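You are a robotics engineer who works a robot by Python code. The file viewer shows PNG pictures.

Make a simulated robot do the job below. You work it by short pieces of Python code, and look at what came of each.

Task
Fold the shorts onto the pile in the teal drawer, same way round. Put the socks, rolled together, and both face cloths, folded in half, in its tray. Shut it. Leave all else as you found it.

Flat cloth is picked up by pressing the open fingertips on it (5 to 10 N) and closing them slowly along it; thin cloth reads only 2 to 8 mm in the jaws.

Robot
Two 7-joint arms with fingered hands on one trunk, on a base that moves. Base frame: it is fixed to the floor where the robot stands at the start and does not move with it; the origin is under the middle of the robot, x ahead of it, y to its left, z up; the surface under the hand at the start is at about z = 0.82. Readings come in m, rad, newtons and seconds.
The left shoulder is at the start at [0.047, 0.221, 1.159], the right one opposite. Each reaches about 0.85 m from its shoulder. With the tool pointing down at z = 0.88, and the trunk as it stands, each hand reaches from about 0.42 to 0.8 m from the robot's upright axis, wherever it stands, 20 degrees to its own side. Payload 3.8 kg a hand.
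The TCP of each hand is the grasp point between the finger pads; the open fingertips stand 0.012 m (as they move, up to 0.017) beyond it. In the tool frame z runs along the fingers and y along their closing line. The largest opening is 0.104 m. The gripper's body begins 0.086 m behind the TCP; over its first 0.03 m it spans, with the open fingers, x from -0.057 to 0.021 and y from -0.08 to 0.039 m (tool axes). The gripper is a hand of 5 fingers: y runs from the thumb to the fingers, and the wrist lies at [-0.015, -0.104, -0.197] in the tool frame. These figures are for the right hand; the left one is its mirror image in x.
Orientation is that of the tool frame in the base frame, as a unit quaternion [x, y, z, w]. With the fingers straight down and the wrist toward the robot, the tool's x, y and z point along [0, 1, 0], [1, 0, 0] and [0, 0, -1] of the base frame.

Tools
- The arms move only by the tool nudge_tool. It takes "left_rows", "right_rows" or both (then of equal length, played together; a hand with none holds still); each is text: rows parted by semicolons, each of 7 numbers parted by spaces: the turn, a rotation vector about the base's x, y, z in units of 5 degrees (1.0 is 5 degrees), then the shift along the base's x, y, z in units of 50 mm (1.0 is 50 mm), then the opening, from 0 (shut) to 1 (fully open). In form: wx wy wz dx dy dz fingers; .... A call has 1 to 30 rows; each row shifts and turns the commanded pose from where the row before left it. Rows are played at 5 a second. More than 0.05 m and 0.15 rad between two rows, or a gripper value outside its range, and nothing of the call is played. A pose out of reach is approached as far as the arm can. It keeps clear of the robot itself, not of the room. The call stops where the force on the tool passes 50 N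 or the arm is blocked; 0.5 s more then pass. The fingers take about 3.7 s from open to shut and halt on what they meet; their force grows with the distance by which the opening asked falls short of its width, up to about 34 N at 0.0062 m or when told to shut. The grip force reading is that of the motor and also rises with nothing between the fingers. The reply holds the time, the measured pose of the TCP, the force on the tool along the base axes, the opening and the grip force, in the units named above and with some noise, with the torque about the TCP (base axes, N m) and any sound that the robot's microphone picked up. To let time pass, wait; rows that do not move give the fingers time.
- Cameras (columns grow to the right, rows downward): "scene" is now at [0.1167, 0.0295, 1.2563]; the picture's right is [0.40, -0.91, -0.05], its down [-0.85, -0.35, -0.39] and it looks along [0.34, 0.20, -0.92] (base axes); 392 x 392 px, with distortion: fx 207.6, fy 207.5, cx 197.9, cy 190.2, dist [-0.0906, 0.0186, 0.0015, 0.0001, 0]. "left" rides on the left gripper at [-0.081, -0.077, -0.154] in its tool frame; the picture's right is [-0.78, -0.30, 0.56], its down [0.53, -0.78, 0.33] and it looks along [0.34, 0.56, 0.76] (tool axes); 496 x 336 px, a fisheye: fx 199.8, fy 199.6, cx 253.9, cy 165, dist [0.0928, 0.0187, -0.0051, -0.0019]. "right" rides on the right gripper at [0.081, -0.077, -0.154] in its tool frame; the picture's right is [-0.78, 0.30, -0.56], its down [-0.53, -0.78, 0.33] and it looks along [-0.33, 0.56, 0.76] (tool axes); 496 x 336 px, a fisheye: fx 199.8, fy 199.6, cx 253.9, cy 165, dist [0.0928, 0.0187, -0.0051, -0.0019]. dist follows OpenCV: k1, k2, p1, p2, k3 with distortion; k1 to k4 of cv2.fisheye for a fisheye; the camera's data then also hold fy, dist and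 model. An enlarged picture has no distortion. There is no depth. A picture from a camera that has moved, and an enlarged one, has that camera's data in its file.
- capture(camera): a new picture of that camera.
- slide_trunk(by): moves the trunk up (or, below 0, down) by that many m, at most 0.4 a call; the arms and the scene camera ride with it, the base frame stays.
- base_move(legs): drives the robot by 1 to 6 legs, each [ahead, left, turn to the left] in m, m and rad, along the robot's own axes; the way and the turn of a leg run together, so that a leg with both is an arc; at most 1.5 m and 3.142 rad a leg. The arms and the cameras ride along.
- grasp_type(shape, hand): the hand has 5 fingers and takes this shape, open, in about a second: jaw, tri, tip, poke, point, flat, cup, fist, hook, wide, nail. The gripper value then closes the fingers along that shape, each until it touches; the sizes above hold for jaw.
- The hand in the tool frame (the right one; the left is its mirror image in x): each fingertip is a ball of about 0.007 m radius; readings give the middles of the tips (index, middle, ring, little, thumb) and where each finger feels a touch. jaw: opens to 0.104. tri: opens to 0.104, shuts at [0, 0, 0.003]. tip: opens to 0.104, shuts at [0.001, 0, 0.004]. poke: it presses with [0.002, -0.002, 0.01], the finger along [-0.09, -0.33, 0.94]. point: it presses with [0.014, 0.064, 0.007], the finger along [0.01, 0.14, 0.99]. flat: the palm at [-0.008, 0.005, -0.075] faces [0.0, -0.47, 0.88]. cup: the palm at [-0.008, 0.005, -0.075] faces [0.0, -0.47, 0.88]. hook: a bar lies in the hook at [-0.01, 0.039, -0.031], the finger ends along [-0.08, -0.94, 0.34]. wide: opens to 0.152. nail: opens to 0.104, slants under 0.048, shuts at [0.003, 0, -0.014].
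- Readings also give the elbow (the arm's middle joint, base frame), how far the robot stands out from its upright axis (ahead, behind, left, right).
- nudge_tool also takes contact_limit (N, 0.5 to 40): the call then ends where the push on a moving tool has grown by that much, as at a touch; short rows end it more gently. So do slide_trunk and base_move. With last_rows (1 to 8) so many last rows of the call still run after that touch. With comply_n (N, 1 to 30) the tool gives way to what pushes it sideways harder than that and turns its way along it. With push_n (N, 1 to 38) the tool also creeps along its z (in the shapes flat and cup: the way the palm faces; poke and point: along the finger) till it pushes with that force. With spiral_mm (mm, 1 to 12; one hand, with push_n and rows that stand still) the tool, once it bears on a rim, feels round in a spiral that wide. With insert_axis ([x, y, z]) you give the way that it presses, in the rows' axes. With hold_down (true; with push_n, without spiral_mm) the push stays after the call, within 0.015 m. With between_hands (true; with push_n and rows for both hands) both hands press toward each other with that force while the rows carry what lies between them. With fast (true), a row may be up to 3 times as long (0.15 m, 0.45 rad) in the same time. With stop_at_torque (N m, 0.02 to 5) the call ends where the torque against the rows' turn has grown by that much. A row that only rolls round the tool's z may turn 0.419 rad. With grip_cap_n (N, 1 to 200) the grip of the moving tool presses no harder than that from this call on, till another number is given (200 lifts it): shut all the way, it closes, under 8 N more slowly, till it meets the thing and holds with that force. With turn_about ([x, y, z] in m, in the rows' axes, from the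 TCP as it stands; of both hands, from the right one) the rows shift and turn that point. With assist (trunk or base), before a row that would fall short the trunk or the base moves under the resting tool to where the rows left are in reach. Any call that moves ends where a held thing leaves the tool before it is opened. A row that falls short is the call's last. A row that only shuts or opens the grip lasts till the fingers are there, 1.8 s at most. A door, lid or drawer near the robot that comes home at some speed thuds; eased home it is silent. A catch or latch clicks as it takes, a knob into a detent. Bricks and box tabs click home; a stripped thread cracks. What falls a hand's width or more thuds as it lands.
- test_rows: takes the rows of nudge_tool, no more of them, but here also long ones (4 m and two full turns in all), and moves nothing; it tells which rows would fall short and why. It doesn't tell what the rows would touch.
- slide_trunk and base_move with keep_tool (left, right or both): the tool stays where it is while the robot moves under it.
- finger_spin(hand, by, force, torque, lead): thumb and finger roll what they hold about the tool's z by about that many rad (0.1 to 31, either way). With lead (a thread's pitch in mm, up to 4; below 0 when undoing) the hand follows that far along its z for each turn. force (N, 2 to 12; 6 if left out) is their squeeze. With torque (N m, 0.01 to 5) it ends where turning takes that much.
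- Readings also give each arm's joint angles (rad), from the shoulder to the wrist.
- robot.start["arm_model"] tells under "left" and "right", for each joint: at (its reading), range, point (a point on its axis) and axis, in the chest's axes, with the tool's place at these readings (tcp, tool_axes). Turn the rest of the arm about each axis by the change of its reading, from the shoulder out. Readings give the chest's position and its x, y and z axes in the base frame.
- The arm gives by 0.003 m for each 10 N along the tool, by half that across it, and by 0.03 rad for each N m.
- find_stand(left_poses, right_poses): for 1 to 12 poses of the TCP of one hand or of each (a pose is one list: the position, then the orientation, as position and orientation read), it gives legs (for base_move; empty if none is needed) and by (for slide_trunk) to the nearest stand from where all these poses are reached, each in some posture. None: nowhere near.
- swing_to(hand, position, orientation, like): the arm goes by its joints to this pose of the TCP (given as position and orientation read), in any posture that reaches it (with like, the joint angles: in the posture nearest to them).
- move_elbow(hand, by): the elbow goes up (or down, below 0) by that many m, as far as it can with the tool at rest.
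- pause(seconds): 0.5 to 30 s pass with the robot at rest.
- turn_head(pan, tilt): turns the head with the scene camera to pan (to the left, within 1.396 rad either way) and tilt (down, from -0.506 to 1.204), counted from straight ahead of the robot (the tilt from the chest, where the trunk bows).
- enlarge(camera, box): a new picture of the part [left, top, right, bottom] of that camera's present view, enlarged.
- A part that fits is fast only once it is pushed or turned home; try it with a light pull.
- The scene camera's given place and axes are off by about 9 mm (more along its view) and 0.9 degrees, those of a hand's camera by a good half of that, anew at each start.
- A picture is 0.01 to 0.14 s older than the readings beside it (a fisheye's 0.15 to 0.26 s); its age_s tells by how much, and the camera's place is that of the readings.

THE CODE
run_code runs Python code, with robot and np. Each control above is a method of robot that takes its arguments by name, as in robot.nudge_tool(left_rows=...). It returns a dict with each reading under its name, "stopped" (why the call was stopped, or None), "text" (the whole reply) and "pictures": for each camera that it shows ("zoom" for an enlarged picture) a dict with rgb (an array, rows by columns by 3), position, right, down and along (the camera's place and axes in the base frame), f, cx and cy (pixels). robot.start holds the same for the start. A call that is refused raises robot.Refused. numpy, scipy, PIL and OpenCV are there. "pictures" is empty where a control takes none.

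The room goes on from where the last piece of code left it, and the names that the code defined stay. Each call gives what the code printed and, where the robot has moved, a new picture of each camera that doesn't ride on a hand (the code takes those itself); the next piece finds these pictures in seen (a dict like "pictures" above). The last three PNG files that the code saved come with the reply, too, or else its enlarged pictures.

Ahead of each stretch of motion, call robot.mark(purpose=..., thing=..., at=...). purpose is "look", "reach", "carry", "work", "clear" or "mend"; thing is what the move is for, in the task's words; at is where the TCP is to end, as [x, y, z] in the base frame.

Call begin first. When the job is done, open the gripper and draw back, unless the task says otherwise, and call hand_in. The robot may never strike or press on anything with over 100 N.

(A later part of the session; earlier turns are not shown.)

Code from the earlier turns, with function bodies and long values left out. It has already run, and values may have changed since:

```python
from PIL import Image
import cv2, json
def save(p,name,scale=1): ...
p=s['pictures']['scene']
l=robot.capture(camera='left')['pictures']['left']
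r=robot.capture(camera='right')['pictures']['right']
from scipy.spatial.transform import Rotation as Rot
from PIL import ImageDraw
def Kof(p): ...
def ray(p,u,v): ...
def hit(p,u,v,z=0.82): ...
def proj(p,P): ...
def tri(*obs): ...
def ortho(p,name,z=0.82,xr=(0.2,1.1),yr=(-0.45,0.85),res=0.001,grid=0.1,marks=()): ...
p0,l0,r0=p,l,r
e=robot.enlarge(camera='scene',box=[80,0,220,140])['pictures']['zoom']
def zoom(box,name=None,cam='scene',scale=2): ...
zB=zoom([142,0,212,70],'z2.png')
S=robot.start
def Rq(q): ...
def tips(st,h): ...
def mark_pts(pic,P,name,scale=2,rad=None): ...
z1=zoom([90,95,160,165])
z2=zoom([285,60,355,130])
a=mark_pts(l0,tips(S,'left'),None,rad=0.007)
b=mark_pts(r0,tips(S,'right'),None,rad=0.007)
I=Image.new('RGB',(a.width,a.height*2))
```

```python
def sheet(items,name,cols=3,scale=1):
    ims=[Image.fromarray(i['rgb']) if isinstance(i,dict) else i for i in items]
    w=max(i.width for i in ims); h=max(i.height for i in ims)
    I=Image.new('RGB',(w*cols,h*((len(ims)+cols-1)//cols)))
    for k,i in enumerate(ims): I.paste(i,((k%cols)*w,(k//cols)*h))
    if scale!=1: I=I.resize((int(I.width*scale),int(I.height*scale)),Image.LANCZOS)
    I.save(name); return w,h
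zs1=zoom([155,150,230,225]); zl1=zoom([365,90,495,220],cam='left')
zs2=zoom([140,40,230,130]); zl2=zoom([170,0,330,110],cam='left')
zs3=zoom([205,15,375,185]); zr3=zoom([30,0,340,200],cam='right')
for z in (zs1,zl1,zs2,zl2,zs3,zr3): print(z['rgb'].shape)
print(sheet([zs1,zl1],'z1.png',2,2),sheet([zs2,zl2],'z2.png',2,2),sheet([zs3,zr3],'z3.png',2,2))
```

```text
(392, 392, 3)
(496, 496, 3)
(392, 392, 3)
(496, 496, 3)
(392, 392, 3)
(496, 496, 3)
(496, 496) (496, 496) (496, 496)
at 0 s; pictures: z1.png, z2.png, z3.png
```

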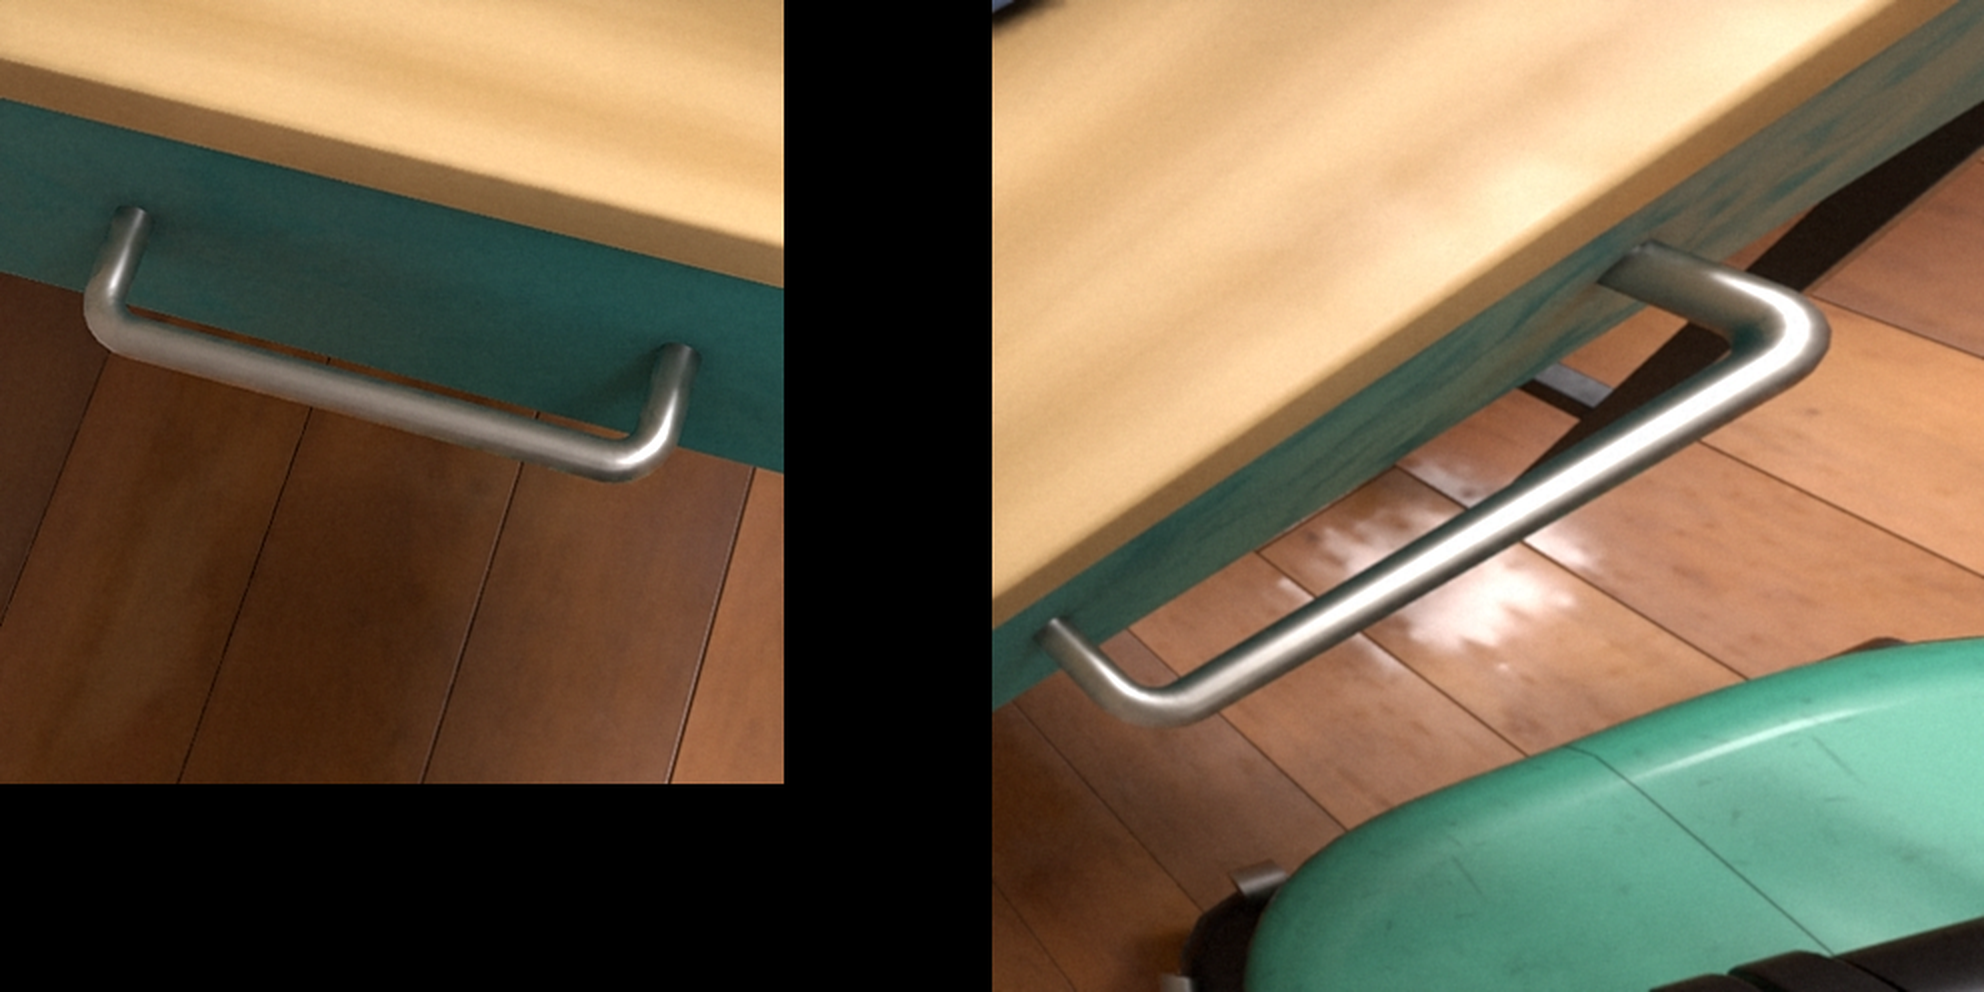

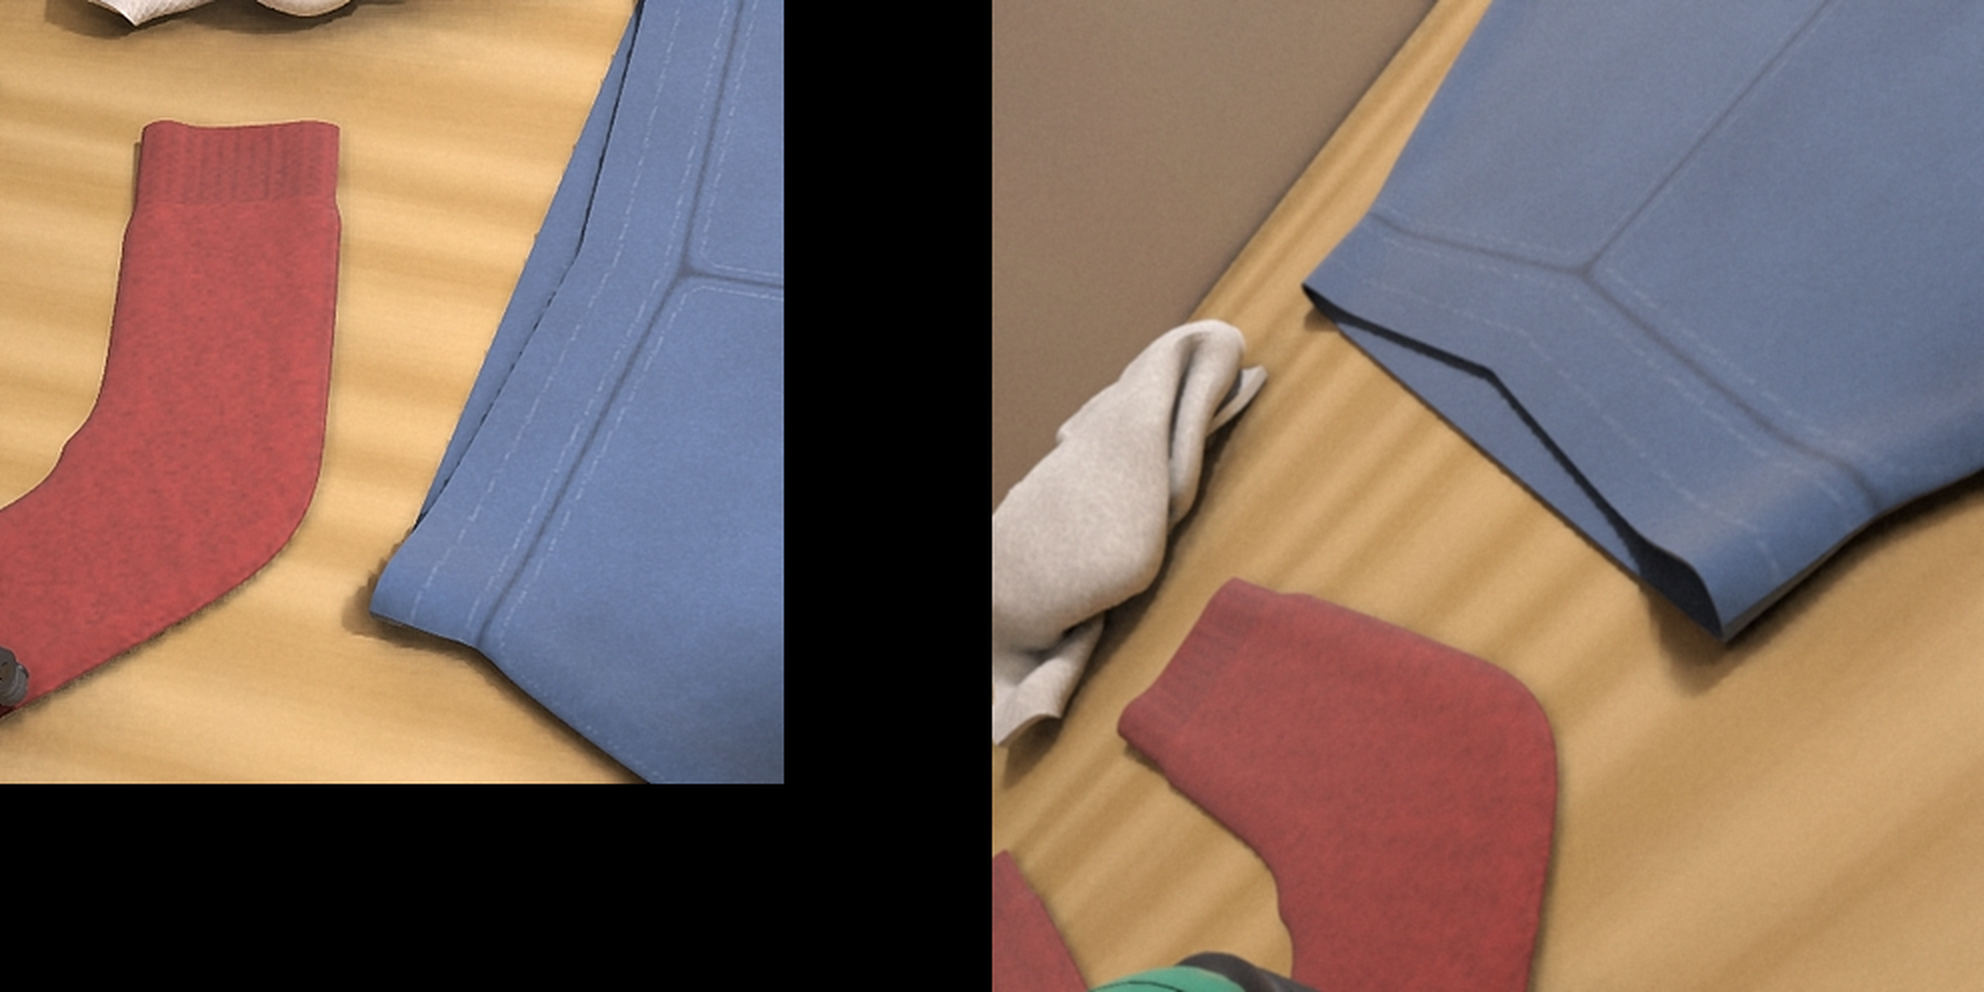

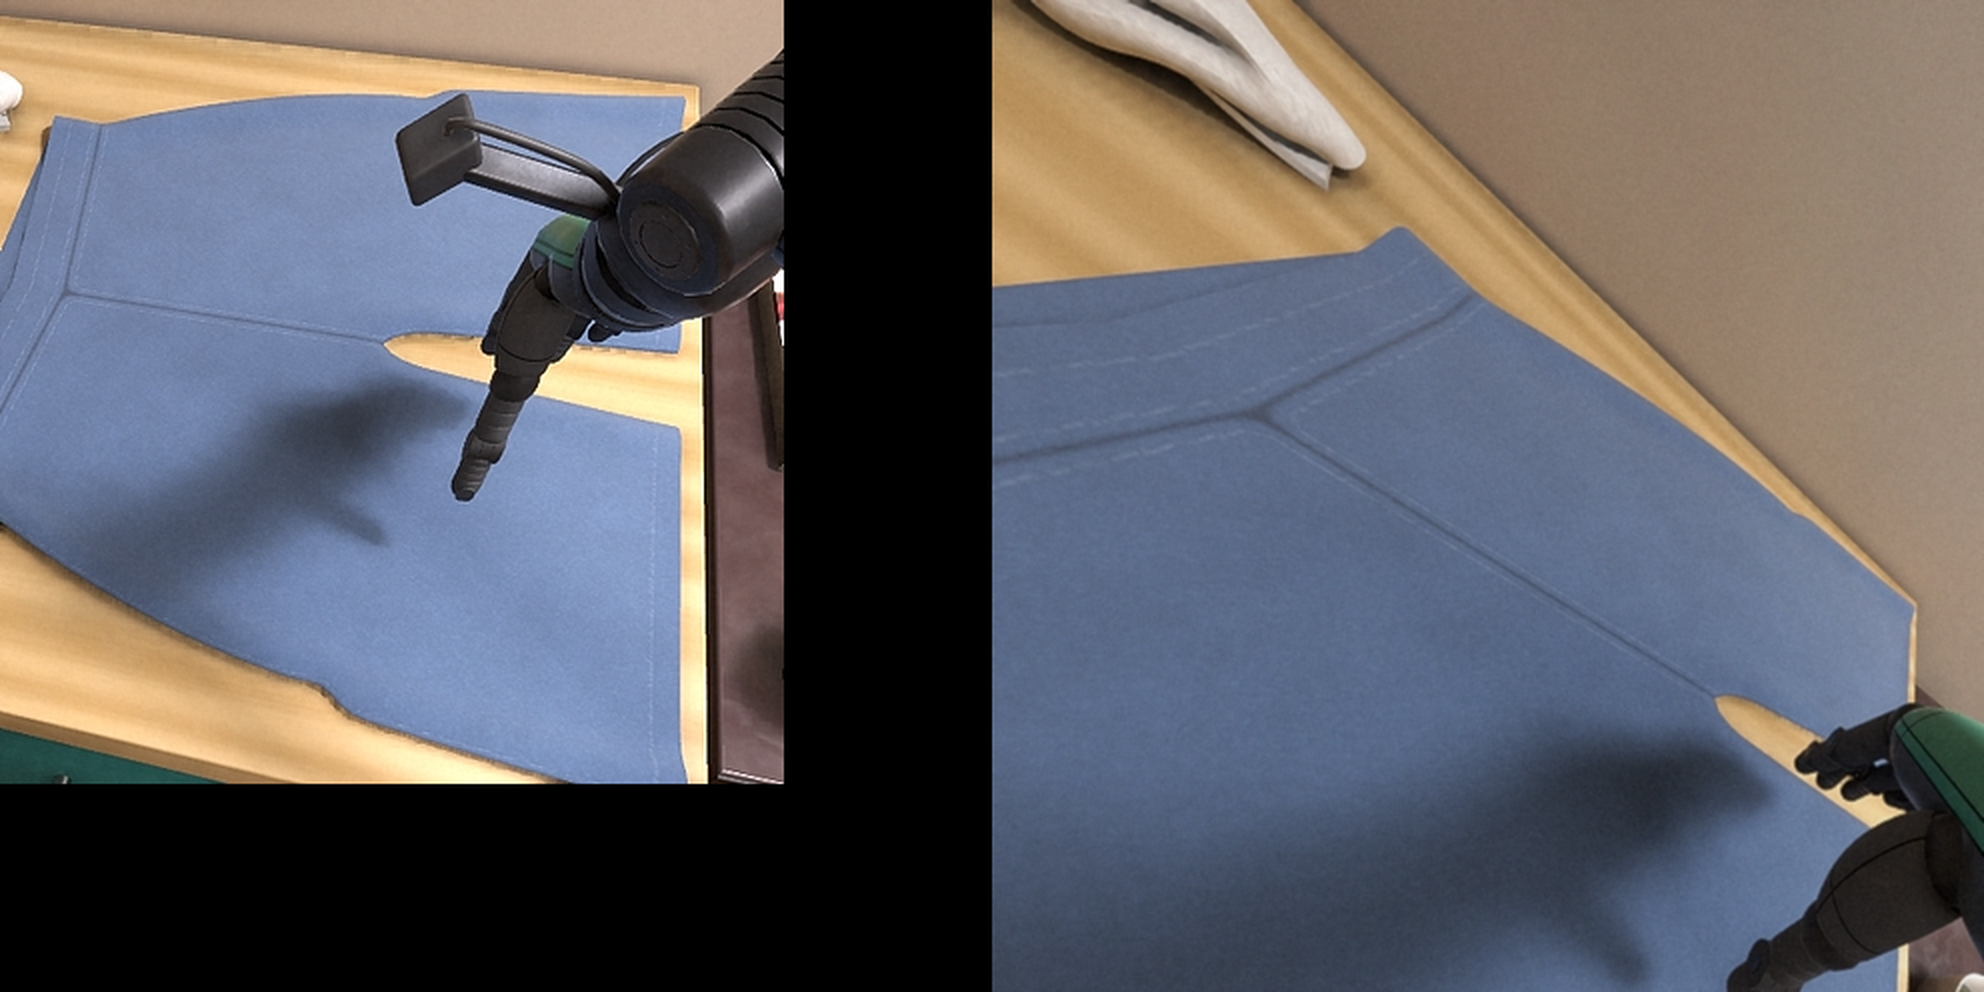

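```python
from scipy.optimize import least_squares
CAL={'scene':np.zeros(6),'left':np.zeros(6),'right':np.zeros(6)}
def fix(p,c):
    if isinstance(c,str): c=CAL[c]
    q=dict(p); R=np.stack([p['right'],p['down'],p['along']],1)
    q['position']=p['position']+R@c[:3]; R2=R@Rot.from_rotvec(c[3:]).as_matrix()
    q['right'],q['down'],q['along']=R2.T; return q
def px(u,v,s=2,off=0): return ((u-off+0.5)/s-0.5,(v+0.5)/s-0.5)
LM={ # name: [(cam,pic,(u,v))]
'hL':[('scene',zs1,px(133,214)),('left',zl1,px(1048,629,2,992))],
'hR':[('scene',zs1,px(682,353)),('left',zl1,px(1624,262,2,992))],
'hLc':[('scene',zs1,px(110,322)),('left',zl1,px(1158,706,2,992))],
'hRc':[('scene',zs1,px(640,455)),('left',zl1,px(1795,335,2,992))],
'seam':[('scene',zs2,px(686,272)),('left',zl2,px(1586,274,2,992)),('right',zr3,px(1258,414,2,992))],
'wn':[('scene',zs2,px(369,611)),('left',zl2,px(1725,642,2,992))],
'wn2':[('scene',zs2,px(480,648)),('left',zl2,px(1882,514,2,992))],
'wf':[('scene',zs3,px(53,116)),('left',zl2,px(1303,287,2,992)),('right',zr3,px(1402,226,2,992))],
'wf2':[('scene',zs3,px(103,124)),('left',zl2,px(1371,211,2,992)),('right',zr3,px(1477,295,2,992))],
'crotch':[('scene',zs3,px(384,344)),('right',zr3,px(1715,698,2,992))],
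'hemf':[('scene',zs3,px(686,98)),('right',zr3,px(1914,607,2,992))],
'sockR':[('scene',zs2,px(338,124)),('left',zl2,px(1235,578,2,992))],
'sockL':[('scene',zs2,px(145,125)),('left',zl2,px(1118,718,2,992))],
'white':[('scene',zB,px(696,402)),('left',zl2,px(1262,385,2,992)),('right',zr3,px(1328,189,2,992))],
}
tl,tr=tips(S,'left'),tips(S,'right')
KN=[('scene',z1,px(535,285),tl[0],.003),('scene',z1,px(268,635),tl[4],.003),('scene',z1,px(417,233),tl[2],.004),
    ('scene',z2,px(362,292),tr[0],.003),('scene',z2,px(295,628),tr[4],.003),('scene',z2,px(610,262),tr[3],.004),
    ('left',l0,px(489,307),tl[0],.001),('left',l0,px(555,526),tl[4],.001),('right',r0,px(533,300),tr[0],.001),('right',r0,px(468,527),tr[4],.001)]
def perp(p,uv,X):
    d=ray(p,*uv); w=X-p['position']; return w-d*(w@d)
def bundle(LM,KN):
    names=list(LM); X0=[tri(*[(fix(p,c),*uv) for c,p,uv in LM[n]])[0] for n in names]
    def res(x):
        C={'scene':x[:6],'left':x[6:12],'right':x[12:18]}; r=[]
        r+=list(x[:6]/np.array([.005,.005,.008,.01,.01,.01]))
        for k in (6,12): r+=list(x[k:k+6]/np.array([.004,.004,.005,.007,.007,.007]))
        for i,n in enumerate(names):
            for c,p,uv in LM[n]: r+=list(perp(fix(p,C[c]),uv,x[18+3*i:21+3*i])/0.0012)
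        for c,p,uv,X,s in KN: r+=list(perp(fix(p,C[c]),uv,X)/s)
        return np.array(r)
    o=least_squares(res,np.concatenate([CAL['scene'],CAL['left'],CAL['right']]+X0))
    print('cost',o.cost); return o.x,{n:o.x[18+3*i:21+3*i] for i,n in enumerate(names)}
x,Xs=bundle(LM,KN); print(x[:18].reshape(3,6))
CAL={'scene':x[:6],'left':x[6:12],'right':x[12:18]}
for n in Xs: print(n,Xs[n],[round(np.linalg.norm(perp(fix(p,c),uv,Xs[n])),4) for c,p,uv in LM[n]])
for c,p,uv,X,s in KN: print(c,perp(fix(p,c),uv,X))
```

```text
cost 12.969332097130017
[[-0.0016  0.0049 -0.0044 -0.0106 -0.0059  0.0039]
 [-0.0016 -0.0011 -0.0004 -0.0032  0.0032 -0.0107]
 [-0.0011  0.0013  0.006   0.0015  0.0013  0.0018]]
hL [0.3205 0.2506 0.7321] [np.float64(0.0001), np.float64(0.0001)]
hR [0.3383 0.0944 0.7313] [np.float64(0.0004), np.float64(0.0004)]
hLc [0.2886 0.2412 0.7324] [np.float64(0.0002), np.float64(0.0002)]
hRc [0.3058 0.0937 0.7335] [np.float64(0.0007), np.float64(0.0007)]
seam [0.6566 0.2202 0.8284] [np.float64(0.0007), np.float64(0.0006), np.float64(0.0012)]
wn [0.4634 0.2592 0.8312] [np.float64(0.0008), np.float64(0.0008)]
wn2 [0.4635 0.2185 0.8302] [np.float64(0.0002), np.float64(0.0002)]
wf [0.8294 0.2991 0.837 ] [np.float64(0.0009), np.float64(0.0004), np.float64(0.0005)]
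wf2 [0.8322 0.2582 0.836 ] [np.float64(0.0012), np.float64(0.0006), np.float64(0.0007)]
crotch [ 0.6882 -0.0003  0.8217] [np.float64(0.0006), np.float64(0.0006)]
hemf [ 1.0427 -0.1567  0.814 ] [np.float64(0.0002), np.float64(0.0002)]
sockR [0.6881 0.3802 0.8292] [np.float64(0.0), np.float64(0.0)]
sockL [0.6471 0.4422 0.841 ] [np.float64(0.0004), np.float64(0.0004)]
white [0.8259 0.3372 0.8239] [np.float64(0.002), np.float64(0.0017), np.float64(0.0003)]
scene [ 0.0028 -0.0006  0.0014]
scene [0.     0.0013 0.001 ]
scene [ 0.0039 -0.0011  0.0016]
scene [ 0.0003 -0.0009  0.0007]
scene [ 0.001  -0.0011  0.0013]
scene [-0.0004 -0.0022  0.0002]
left [-0.0005 -0.001  -0.0009]
left [-0.0005  0.0008  0.0003]
right [ 0.0001  0.0003 -0.0001]
right [ 0.0002  0.0002 -0.0001]
at 0 s; pictures: none, as the robot has not moved
```

```python
TH=np.radians(6.5); RT=Rot.from_euler('z',TH).as_matrix(); OT=np.array([0.3294,0.1725,0.])
def W(*a):
    a=np.array(a[0] if len(a)==1 else a,float); return OT+a@RT.T
def T(X): return (np.array(X,float)-OT)@RT
ZT=0.819
def cap(cam='scene'): return fix(robot.capture(camera=cam)['pictures'][cam],cam)
def zoom(box,name=None,cam='scene',scale=2):
    e=robot.enlarge(camera=cam,box=[int(b) for b in box])['pictures']['zoom']
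    if name: save(e,name,scale)
    return fix(e,cam)
def hitT(p,u,v,z=None): return T(hit(p,u,v,ZT if z is None else z))
def ortho(ps,name,z=None,xr=(-0.15,0.8),yr=(-0.55,0.7),res=0.001,grid=0.1,marks=()):
    z=ZT if z is None else z
    xs=np.arange(xr[1],xr[0],-res); ys=np.arange(yr[1],yr[0],-res)
    X,Y=np.meshgrid(xs,ys,indexing='ij'); P=W(np.stack([X,Y,np.full_like(X,z)],-1))
    im=np.zeros(X.shape+(3,),np.uint8)
    for p in (ps if isinstance(ps,list) else [ps]):
        uv=proj(p,P).astype(np.float32); h,w=p['rgb'].shape[:2]
        ok=(uv[...,0]>=0)&(uv[...,0]<=w-1)&(uv[...,1]>=0)&(uv[...,1]<=h-1)&((P-p['position'])@p['along']>0.0)
        im[ok]=cv2.remap(p['rgb'],uv[...,0],uv[...,1],cv2.INTER_CUBIC)[ok]
    I=Image.fromarray(im); D=ImageDraw.Draw(I,'RGBA')
    if grid:
      for x in np.arange(np.ceil(xr[0]/grid)*grid,xr[1],grid):
        r=(xr[1]-x)/res; D.line([(0,r),(I.width,r)],fill=(0,0,0,60)); D.text((2,r),'%.2f'%x,fill=(255,0,0,255))
      for y in np.arange(np.ceil(yr[0]/grid)*grid,yr[1],grid):
        c=(yr[1]-y)/res; D.line([(c,0),(c,I.height)],fill=(0,0,0,60)); D.text((c+2,2),'%.2f'%y,fill=(255,0,0,255))
    for m in marks:
        c=(yr[1]-m[1])/res; r=(xr[1]-m[0])/res; D.ellipse([c-4,r-4,c+4,r+4],outline=(255,0,255,255),width=2)
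    if name: I.save(name)
    return I
def mosaic(cam='scene',box=None,n=3):
    p=cap(cam); h,w=p['rgb'].shape[:2]; out=[p]
    l,t,r,b=box if box else (0,0,w,h)
    l=max(l,0);t=max(t,0);r=min(r,w);b=min(b,h)
    s=max(r-l,b-t)/n; s=max(s,60)
    for y in np.arange(t,b-1,s*0.9):
        for x in np.arange(l,r-1,s*0.9):
            x0=min(x,w-s); y0=min(y,h-s)
            out.append(zoom([x0,y0,x0+s,y0+s],cam=cam))
    return out
M0=mosaic(box=(30,0,392,220),n=4)
ortho(M0,'o.png')
for n in Xs: print(n,T(Xs[n]))
print('robot in T',T([0,0,0]))
def Rtool(yaw=0,pitch=0,roll=0):
    # table frame; yaw about z (deg), pitch>0 tilts the fingers forward (towards tool +y), roll about the forward axis
    R0=np.array([[0,1,0],[1,0,0],[0,0,-1.]]).T
    return RT@Rot.from_euler('z',yaw,degrees=True).as_matrix()@Rot.from_euler('x',roll,degrees=True).as_matrix()@Rot.from_euler('y',-pitch,degrees=True).as_matrix()@R0
def pose(P,R): return list(map(float,W(P)))+list(map(float,Rot.from_matrix(R).as_quat()))
for pit in (0,20,35):
    r=robot.find_stand(left_poses=[pose([0.51,0.05,0.82],Rtool(0,pit))],right_poses=[pose([0.65,-0.37,0.82],Rtool(0,pit))]); print(pit,r['text'])
r=robot.find_stand(left_poses=[pose([-0.036,0,0.732],Rtool(0,45))]); print(r['text'])
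r=robot.find_stand(right_poses=[pose([-0.036,0,0.732],Rtool(0,45))]); print(r['text'])
```

```text
hL [-0.      0.0786  0.7321]
hR [-0.     -0.0786  0.7313]
hLc [-0.0328  0.0729  0.7324]
hRc [-0.0324 -0.0756  0.7335]
seam [0.3305 0.0103 0.8284]
wn [0.143  0.071  0.8312]
wn2 [0.1385 0.0305 0.8302]
wf [0.5111 0.0692 0.837 ]
wf2 [0.5092 0.0282 0.836 ]
crotch [ 0.3369 -0.2123  0.8217]
hemf [ 0.6714 -0.4079  0.814 ]
sockR [0.3799 0.1657 0.8292]
sockL [0.3462 0.232  0.841 ]
white [0.5119 0.1075 0.8239]
robot in T [-0.3468 -0.1341  0.    ]
0 legs: None
by: None
20 legs: [[0.075, 0.0, 0.0], [0.0, 0.0, 0.524]]
by: -0.2
35 legs: [[0.075, 0.0, 0.0], [0.0, 0.0, 0.262]]
by: -0.2
legs: []
by: 0.0
legs: []
by: -0.1
at 0 s; pictures: scene, o.png
```

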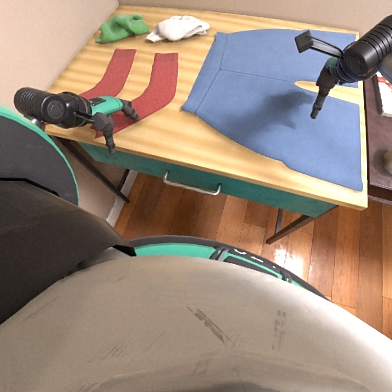

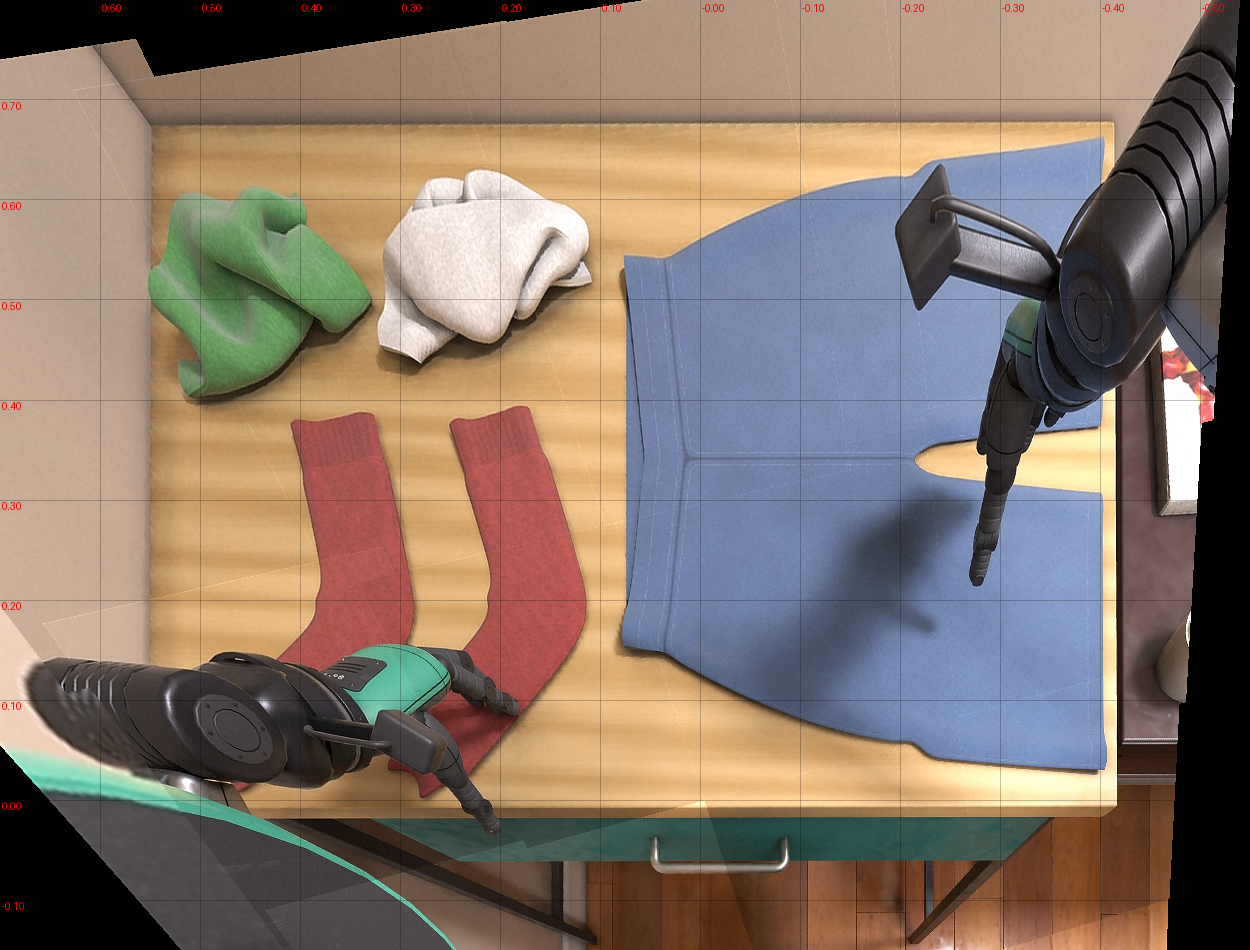

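```python
def Rt(yaw=0,side=0,pitch=0):
    # side: tilt about the closing line (tool y), >0 sends the fingertips towards tool +x ; pitch: tips towards tool +y
    return Rtool(yaw)@Rot.from_euler('y',side,degrees=True).as_matrix()@Rot.from_euler('x',-pitch,degrees=True).as_matrix()
print(RT.T@Rt(0,0,30)); print(RT.T@Rt(90,-30,0))
for yaw,side,pit in ((0,0,0),(0,0,10),(30,0,0),(45,-20,0),(60,-30,0),(90,-30,0),(90,-45,0)):
    r=robot.find_stand(right_poses=[pose([0.64,-0.37,0.83],Rt(yaw,side,pit))]); a=r['text'].replace('\n',' ')
    r=robot.find_stand(left_poses=[pose([0.50,0.05,0.83],Rt(0,0,0))],right_poses=[pose([0.64,-0.37,0.83],Rt(yaw,side,pit))]); print(yaw,side,pit,a,'| both',r['text'].replace('\n',' '))
for x in (0.5,0.55,0.6,0.65,0.7,0.8):
    r=robot.find_stand(right_poses=[pose([x,-0.25,0.83],Rt(0,0,0))]); print(x,r['text'].replace('\n',' '))
```

```text
[[-0.     0.866  0.5  ]
 [ 1.     0.    -0.   ]
 [ 0.     0.5   -0.866]]
[[-0.866  0.     0.5  ]
 [ 0.     1.    -0.   ]
 [-0.5    0.    -0.866]]
0 0 0 legs: [[0.3, -0.525, 0.0], [0.0, 0.0, 1.571]] by: -0.1 | both legs: None by: None
0 0 10 legs: [[0.3, -0.525, 0.0], [0.0, 0.0, 1.047]] by: -0.2 | both legs: None by: None
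30 0 0 legs: [[0.3, -0.525, 0.0], [0.0, 0.0, 1.047]] by: -0.2 | both legs: None by: None
45 -20 0 legs: [[0.3, -0.525, 0.0], [0.0, 0.0, 1.047]] by: -0.2 | both legs: None by: None
60 -30 0 legs: [[0.3, -0.525, 0.0], [0.0, 0.0, 1.047]] by: -0.2 | both legs: None by: None
90 -30 0 legs: [[0.3, -0.525, 0.0], [0.0, 0.0, 1.047]] by: -0.2 | both legs: None by: None
90 -45 0 legs: [[0.225, -0.525, 0.0], [0.0, 0.0, 1.047]] by: -0.2 | both legs: None by: None
0.5 legs: [[0.075, 0.075, 0.0], [0.0, 0.0, 0.524]] by: -0.1
0.55 legs: [[0.075, 0.0, 0.0], [0.0, 0.0, 1.047]] by: -0.1
0.6 legs: [[0.15, 0.0, 0.0], [0.0, 0.0, 1.571]] by: -0.1
0.65 legs: [[0.15, 0.0, 0.0], [0.0, 0.0, 1.571]] by: -0.1
0.7 legs: [[0.15, 0.0, 0.0], [0.0, 0.0, 1.571]] by: -0.1
0.8 legs: None by: None
at 0 s; pictures: scene
```

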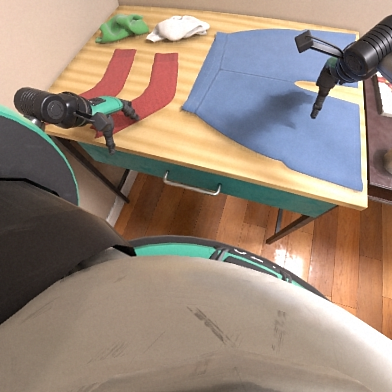

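```python
AM=robot.start['arm_model']
def fk(h,q,full=False):
    m=AM[h]; R=np.eye(3); t=np.zeros(3); pts=[]; axs=[]
    for i in range(7):
        a=np.array(m['axis'][i]); a=a/np.linalg.norm(a); p_=np.array(m['point'][i])
        pts.append(R@p_+t); axs.append(R@a)
        th=q[i]-m['at'][i]; K=np.array([[0,-a[2],a[1]],[a[2],0,-a[0]],[-a[1],a[0],0]]); Ri=np.eye(3)+np.sin(th)*K+(1-np.cos(th))*K@K
        t=R@(p_-Ri@p_)+t; R=R@Ri
    P=R@np.array(m['tcp'])+t; Rr=R@np.array(m['tool_axes']).T
    return (P,Rr,np.array(pts),np.array(axs)) if full else (P,Rr)
def chest(st): return np.array(st['chest position']),np.array(st['chest axes']).T
def ik(h,P,R,ch,q0,it=80,margin=0.03):
    cp,cR=ch; Pc=cR.T@(P-cp); Rc=cR.T@R; q=np.array(q0,float); rg=np.array(AM[h]['range'])
    for k in range(it):
        p_,r_,pts,axs=fk(h,q,True)
        e=np.concatenate([Pc-p_,0.3*Rot.from_matrix(Rc@r_.T).as_rotvec()])
        if np.linalg.norm(e)<2e-4: break
        J=np.concatenate([np.cross(axs,p_-pts).T,0.3*axs.T])
        for _ in range(3):
            dq=J.T@np.linalg.solve(J@J.T+1e-4*np.eye(6),e)
            bad=((q<=rg[:,0]+margin+1e-9)&(dq<0))|((q>=rg[:,1]-margin-1e-9)&(dq>0))
            if not bad.any(): break
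            J[:,bad]=0
        dq*=min(1,0.3/(np.abs(dq).max()+1e-9)); q=np.clip(q+dq,rg[:,0]+margin,rg[:,1]-margin)
    return q,np.linalg.norm(e)
for h in ('left','right'):
    P,R_,pts,axs=fk(h,S[h+'_joint angles'],True); cp,cR=chest(S); print(cp+cR@P,S[h+'_position']); 
    print(np.linalg.norm(pts[3]-pts[1]),np.linalg.norm(pts[5]-pts[3]),(pts[5]-P)@R_)
rng=np.random.default_rng(0)
mx=0
for e in np.linspace(0.035,0.6,12):
    q=np.array(AM['right']['at']); q[3]=e; _,_,pts,_=fk('right',q,True); print(round(e,2),round(np.linalg.norm(pts[5]-pts[1]),4),end='; ')
print()
def posew(P,R): return list(map(float,P))+list(map(float,Rot.from_matrix(R).as_quat()))
for x in np.arange(0.68,0.96,0.02):
    r=robot.find_stand(right_poses=[posew([x,-0.22,0.83],RT.T@Rt(0))]); print(round(x,2),r['text'].replace('\n',' '))
```

```text
[0.3343 0.3642 0.8386] [0.3343, 0.3635, 0.8385]
0.293454868761791 0.32930812157589506 [ 0.015  -0.1044 -0.1973]
[ 0.5896 -0.0656  0.872 ] [0.5894, -0.0653, 0.8716]
0.2934658765986834 0.3292892592421868 [-0.015  -0.1044 -0.1972]
0.04 0.6209; 0.09 0.6219; 0.14 0.6225; 0.19 0.6228; 0.24 0.6226; 0.29 0.622; 0.34 0.621; 0.39 0.6195; 0.45 0.6177; 0.5 0.6155; 0.55 0.6128; 0.6 0.6098; 
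0.68 legs: [] by: -0.1
0.7 legs: [[0.075, 0.0, 0.0]] by: 0.0
0.72 legs: [] by: -0.2
0.74 legs: [[0.075, 0.0, 0.0]] by: -0.1
0.76 legs: [[0.075, 0.0, 0.0]] by: -0.1
0.78 legs: [[0.075, 0.0, 0.0]] by: -0.2
0.8 legs: [[0.075, 0.0, 0.0]] by: -0.2
0.82 legs: [[0.075, 0.0, 0.0], [0.0, 0.0, 0.262]] by: -0.1
0.84 legs: [[0.075, 0.0, 0.0], [0.0, 0.0, 0.262]] by: -0.2
0.86 legs: [[0.075, -0.075, 0.0], [0.0, 0.0, 0.524]] by: -0.1
0.88 legs: [[0.075, 0.0, 0.0], [0.0, 0.0, 0.524]] by: -0.2
0.9 legs: [[0.075, -0.075, 0.0], [0.0, 0.0, 0.524]] by: -0.2
0.92 legs: [[0.075, -0.075, 0.0], [0.0, 0.0, 0.524]] by: -0.2
0.94 legs: [[0.075, -0.075, 0.0], [0.0, 0.0, 0.524]] by: -0.2
at 0 s; pictures: scene
```

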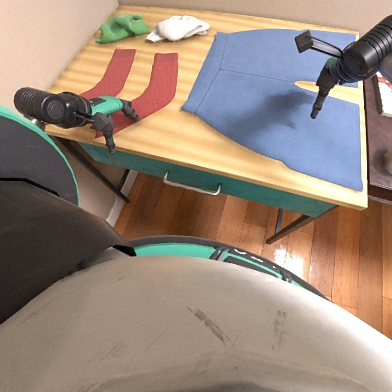

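```python
ps=fix(p0,'scene'); pl=fix(l0,'left'); pr=fix(r0,'right')
print('leg R foot',hitT(ps,803/3,727/3,0),'leg L foot',hitT(ps,385/3,604/3,0),hitT(pl,588/2,537/2,0))
for x in np.arange(0.36,0.70,0.03):
    r=robot.find_stand(left_poses=[pose([x,0.22,0.83],Rt(0))],right_poses=[pose([x,-0.22,0.83],Rt(0))]); print(round(x,2),r['text'].replace('\n',' '))
za=zoom([100,150,350,330],'z1.png',scale=3); zb=zoom([370,150,496,336],'z2.png',cam='left')
```

```text
leg R foot [ 0.0342 -0.3907  0.    ] leg L foot [0.0387 0.5272 0.    ] [0.0387 0.5349 0.    ]
0.36 legs: [[0.075, 0.0, 0.0]] by: -0.1
0.39 legs: [[0.075, 0.075, 0.0]] by: -0.1
0.42 legs: [[0.075, 0.075, 0.0]] by: -0.2
0.45 legs: [[0.075, 0.15, 0.0]] by: -0.2
0.48 legs: [[0.075, 0.15, 0.0]] by: -0.2
0.51 legs: [[0.075, 0.225, 0.0]] by: -0.2
0.54 legs: [[0.075, 0.225, 0.0]] by: -0.2
0.57 legs: None by: None
0.6 legs: None by: None
0.63 legs: None by: None
0.66 legs: None by: None
0.69 legs: None by: None
at 0 s; pictures: scene, z1.png, z2.png
```

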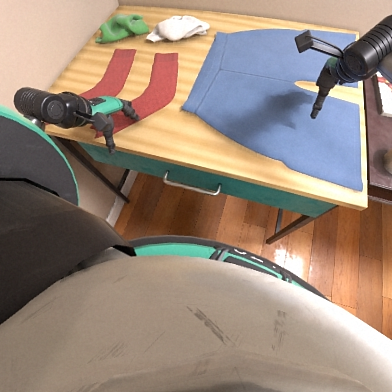

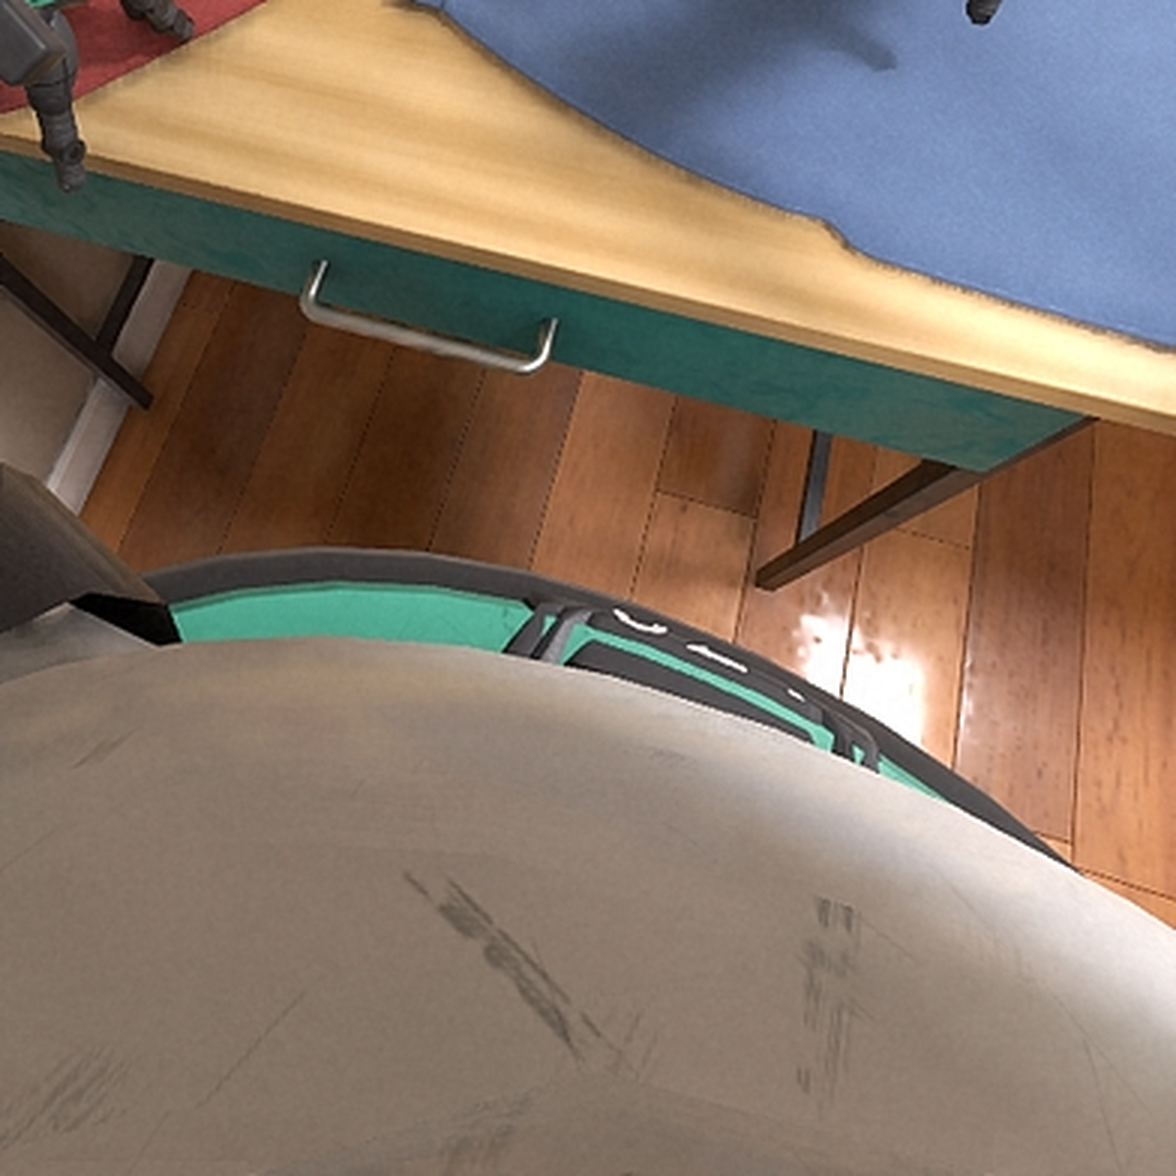

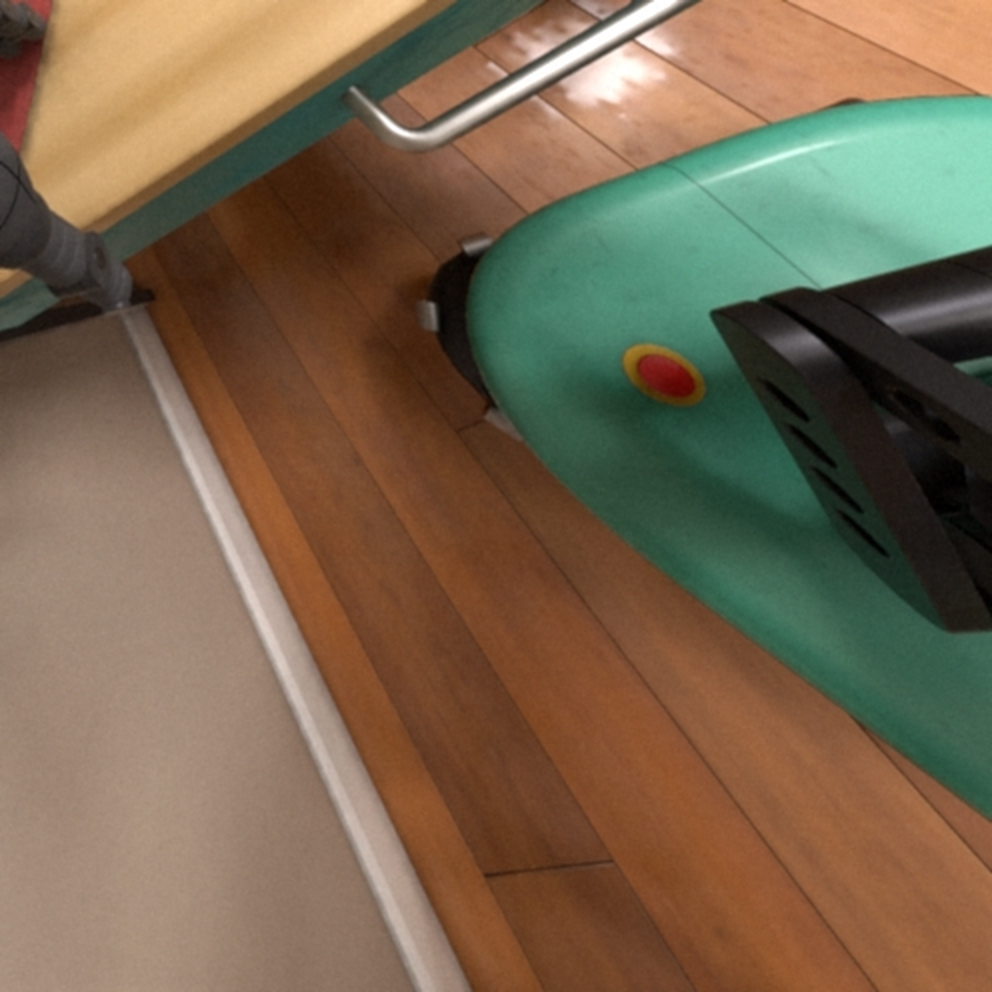

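```python
from scipy.interpolate import PchipInterpolator
from scipy.spatial.transform import Slerp
ST=dict(robot.start); OPEN={'left':1.0,'right':1.0}; LOG=[]
def upd(r,quiet=False):
    global ST
    for k,v in r.items():
        if k not in('pictures',): ST[k]=v
    LOG.append({k:v for k,v in r.items() if k!='pictures'})
    if not quiet: status(r)
    return r
def cur(h): return T(ST[h+'_position']),Rq(ST[h+'_orientation'])
def status(r=None):
    r=r or ST
    b=ST['robot x, y, heading']
    print('t=%.1f'%ST['time_s'],'stopped:',r.get('stopped'),'| base T',T([b[0],b[1],0])[:2],'hd %.1f'%np.degrees(b[2]-TH))
    for h in('left','right'):
        print('  ',h,cur(h)[0],'F',np.round(np.array(ST[h+'_wrist_force'])@RT,1),'w %.4f g %.1f'%(ST[h+'_grip_width'],ST[h+'_gripper_force']),'q',np.round(ST[h+'_joint angles'],2),'elb',np.round(T(ST[h+'_elbow']),2))
    known=('time_s','left_','right_','trunk travel','robot x','stands out','chest ','head pan')
    for ln in r.get('text','').split('\n'):
        if ln and (not ln.startswith(known) or 'touch' in ln.split(':')[0]): print('   >',ln)
def path(h,wps,start=None):
    P0,R0=start if start else cur(h); Ps=[P0];Rs=[R0];Os=[OPEN[h]]
    for w in wps:
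        Ps.append(Ps[-1] if w[0] is None else np.array(w[0],float)); Rs.append(Rs[-1] if len(w)<2 or w[1] is None else w[1]); Os.append(Os[-1] if len(w)<3 or w[2] is None else w[2])
    return np.array(Ps),Rs,np.array(Os)
def plan(left=None,right=None,v=0.035,w=0.11,n=None,ease=True,starts={},segs=None):
    H={h:path(h,x,starts.get(h)) for h,x in(('left',left),('right',right)) if x}
    m=len(next(iter(H.values()))[0])-1; d=np.full(m,1e-3)
    for P,R,O in H.values():
        assert len(P)-1==m
        for i in range(m):
            d[i]=max(d[i],np.linalg.norm(P[i+1]-P[i])/v,Rot.from_matrix(R[i+1]@R[i].T).magnitude()/w,abs(O[i+1]-O[i])/0.07)
    if segs is not None: d=np.array(segs,float)
    s=np.concatenate([[0],np.cumsum(d)])
    N=n or int(np.ceil(s[-1]+(1.5 if ease else 0)))
    while True:
        wt=np.ones(N)
        if ease and N>=4: wt[0]=0.5;wt[-1]=0.4;wt[-2]=0.8
        t=np.concatenate([[0],np.cumsum(wt)])/wt.sum()*s[-1]; t[-1]=s[-1]; out={}; ok=True
        for h,(P,R,O) in H.items():
            p_=PchipInterpolator(s,P)(t); r_=Slerp(s,Rot.from_matrix(np.array(R)))(t); o_=np.interp(t,s,O)
            dp=np.diff(p_,axis=0)@RT.T; dr=(r_[1:]*r_[:-1].inv()).as_rotvec()
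            if np.linalg.norm(dp,axis=1).max()>0.0495 or np.linalg.norm(dr,axis=1).max()>0.148: ok=False
            out[h]=(np.concatenate([np.degrees(dr)/5,dp/0.05,np.clip(o_[1:,None],0,1)],1),p_,r_)
        if ok: return out
        N+=1
def txt(rows): return '; '.join(' '.join('%.4f'%x for x in r) for r in rows)
def test(left=None,right=None,**k):
    o=plan(left,right,**k); N=len(next(iter(o.values()))[0])
    if N>30: k=dict(k); print('long',N); 
    a={}
    for h in o:
        rows=o[h][0]
        if N>30:
            idx=np.unique(np.linspace(0,N,31).round().astype(int)); p_=o[h][1][idx]; r_=o[h][2][idx]
            rows=np.concatenate([np.degrees((r_[1:]*r_[:-1].inv()).as_rotvec())/5,np.diff(p_,axis=0)@RT.T/0.05,rows[idx[1:]-1,6:]],1)
        a[h+'_rows']=txt(rows)
    r=robot.test_rows(**a); print(N,'rows:',r['text']); return r
def play(rows,quiet=False,**kw):
    N=len(next(iter(rows.values()))); parts=int(np.ceil(N/30)); idx=np.linspace(0,N,parts+1).round().astype(int)
    for a,b in zip(idx[:-1],idx[1:]):
        r=robot.nudge_tool(**{h+'_rows':txt(rows[h][a:b]) for h in rows},**kw)
        for h in rows: OPEN[h]=float(rows[h][b-1][6])
        upd(r,quiet or (b<N and not r['stopped']))
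        if r['stopped']: break
    return r
def move(left=None,right=None,v=0.035,w=0.11,n=None,ease=True,segs=None,hold=0,quiet=False,**kw):
    o=plan(left,right,v,w,n,ease,segs=segs); rows={h:o[h][0] for h in o}
    if hold:
        for h in rows: rows[h]=np.vstack([rows[h]]+[[0,0,0,0,0,0,rows[h][-1][6]]]*hold)
    return play(rows,quiet,**kw)
def mark(purpose,thing,at): robot.mark(purpose=purpose,thing=thing,at=[float(x) for x in W(at)])
print(cur('left'),cur('right'))
for pit in (40,50,60):
    Rh=Rt(0,0,pit); zt=RT.T@Rh[:,2]; G=np.array([-0.036,-0.015,0.732])+0.005*zt
    wp=[([0.0,0.16,0.89],Rt(-4,0,10),0.8),([-0.09,0.05,0.86],Rt(0,0,pit-10),0.55),(G-0.05*zt,Rh,0.42),(G,Rh,0.42)]
    test(left=wp)
```

```text
(array([0.0265, 0.1892, 0.8385]), array([[ 0.0085,  1.    , -0.0014],
       [ 1.    , -0.0085, -0.0042],
       [-0.0042, -0.0014, -1.    ]])) (array([ 0.2314, -0.2657,  0.8716]), array([[-0.0056,  1.    , -0.0071],
       [ 1.    ,  0.0057,  0.0042],
       [ 0.0043, -0.0071, -1.    ]]))
14 rows: left hand would fall short: row 2, 3, 4, 5, 6, 7, 8, 9 (row 2: joint 4 at its end (1 is at the shoulder); short by 0.016 m and 0.035 rad; another posture of the arm reaches the last pose; with assist the robot looks for a place from which the rows are in reach)
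left fingertips at the last pose, as now bent (base frame): [[0.345, 0.153, 0.764], [0.344, 0.17, 0.763], [0.341, 0.187, 0.767], [0.325, 0.2, 0.78], [0.255, 0.149, 0.689]]
15 rows: left hand would fall short: row 2, 3, 4, 5, 6, 7, 8, 9 (row 2: joint 4 at its end (1 is at the shoulder); short by 0.016 m and 0.035 rad; the last pose is in reach with the trunk moved by -0.05 m; with assist the robot looks for a place from which the rows are in reach)
left fingertips at the last pose, as now bent (base frame): [[0.339, 0.153, 0.772], [0.339, 0.17, 0.772], [0.334, 0.186, 0.775], [0.316, 0.199, 0.785], [0.263, 0.15, 0.683]]
16 rows: left hand would fall short: row 2, 3, 4, 5, 6, 7, 8, 9, 10 (row 2: joint 4 at its end (1 is at the shoulder); short by 0.019 m and 0.035 rad; the last pose is in reach with the trunk moved by -0.1 m; with assist the robot looks for a place from which the rows are in reach)
left fingertips at the last pose, as now bent (base frame): [[0.332, 0.152, 0.779], [0.331, 0.169, 0.779], [0.326, 0.185, 0.782], [0.307, 0.198, 0.789], [0.272, 0.151, 0.678]]
at 0 s; pictures: scene
```

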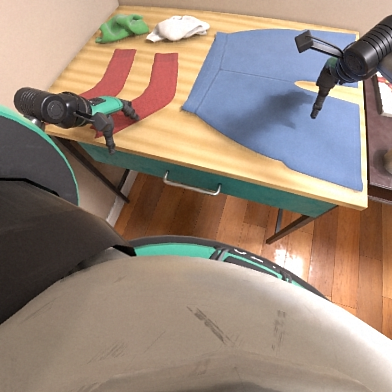

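```python
print(robot.find_stand(left_poses=[pose([-0.36,0,0.732],Rt(0,0,45)),pose([-0.036,0,0.732],Rt(0,0,45))],right_poses=[pose([-0.25,-0.4,0.87],Rt(0))])['text'])
def base_leg(x,y,hd=0):
    b=ST['robot x, y, heading']; d=W([x,y,0])[:2]-np.array(b[:2]); c,s=np.cos(b[2]),np.sin(b[2])
    d=np.array([c*d[0]+s*d[1],-s*d[0]+c*d[1]]); th=TH+np.radians(hd)-b[2]
    if abs(th)>1e-4:
        V=np.array([[np.sin(th),-(1-np.cos(th))],[1-np.cos(th),np.sin(th)]])/th; d=np.linalg.solve(V,d)
    return [float(d[0]),float(d[1]),float(th)]
def base_to(x,y,hd=0,**k): return upd(robot.base_move(legs=[base_leg(x,y,hd)],**k))
wp=[([0.07,0.16,0.885],Rt(-6.5,0,12),0.8)]
r=test(left=wp); print(base_leg(-0.68,-0.15))
```

```text
legs: [[-0.3, -0.075, 0.0]]
by: 0.0
5 rows: every row is in reach
left fingertips at the last pose, as now bent (base frame): [[0.438, 0.334, 0.895], [0.439, 0.351, 0.894], [0.439, 0.368, 0.898], [0.433, 0.383, 0.916], [0.323, 0.34, 0.871]]
[-0.33211344532768583, -0.035807184859755974, 0.11244640137963142]
at 0 s; pictures: scene
```

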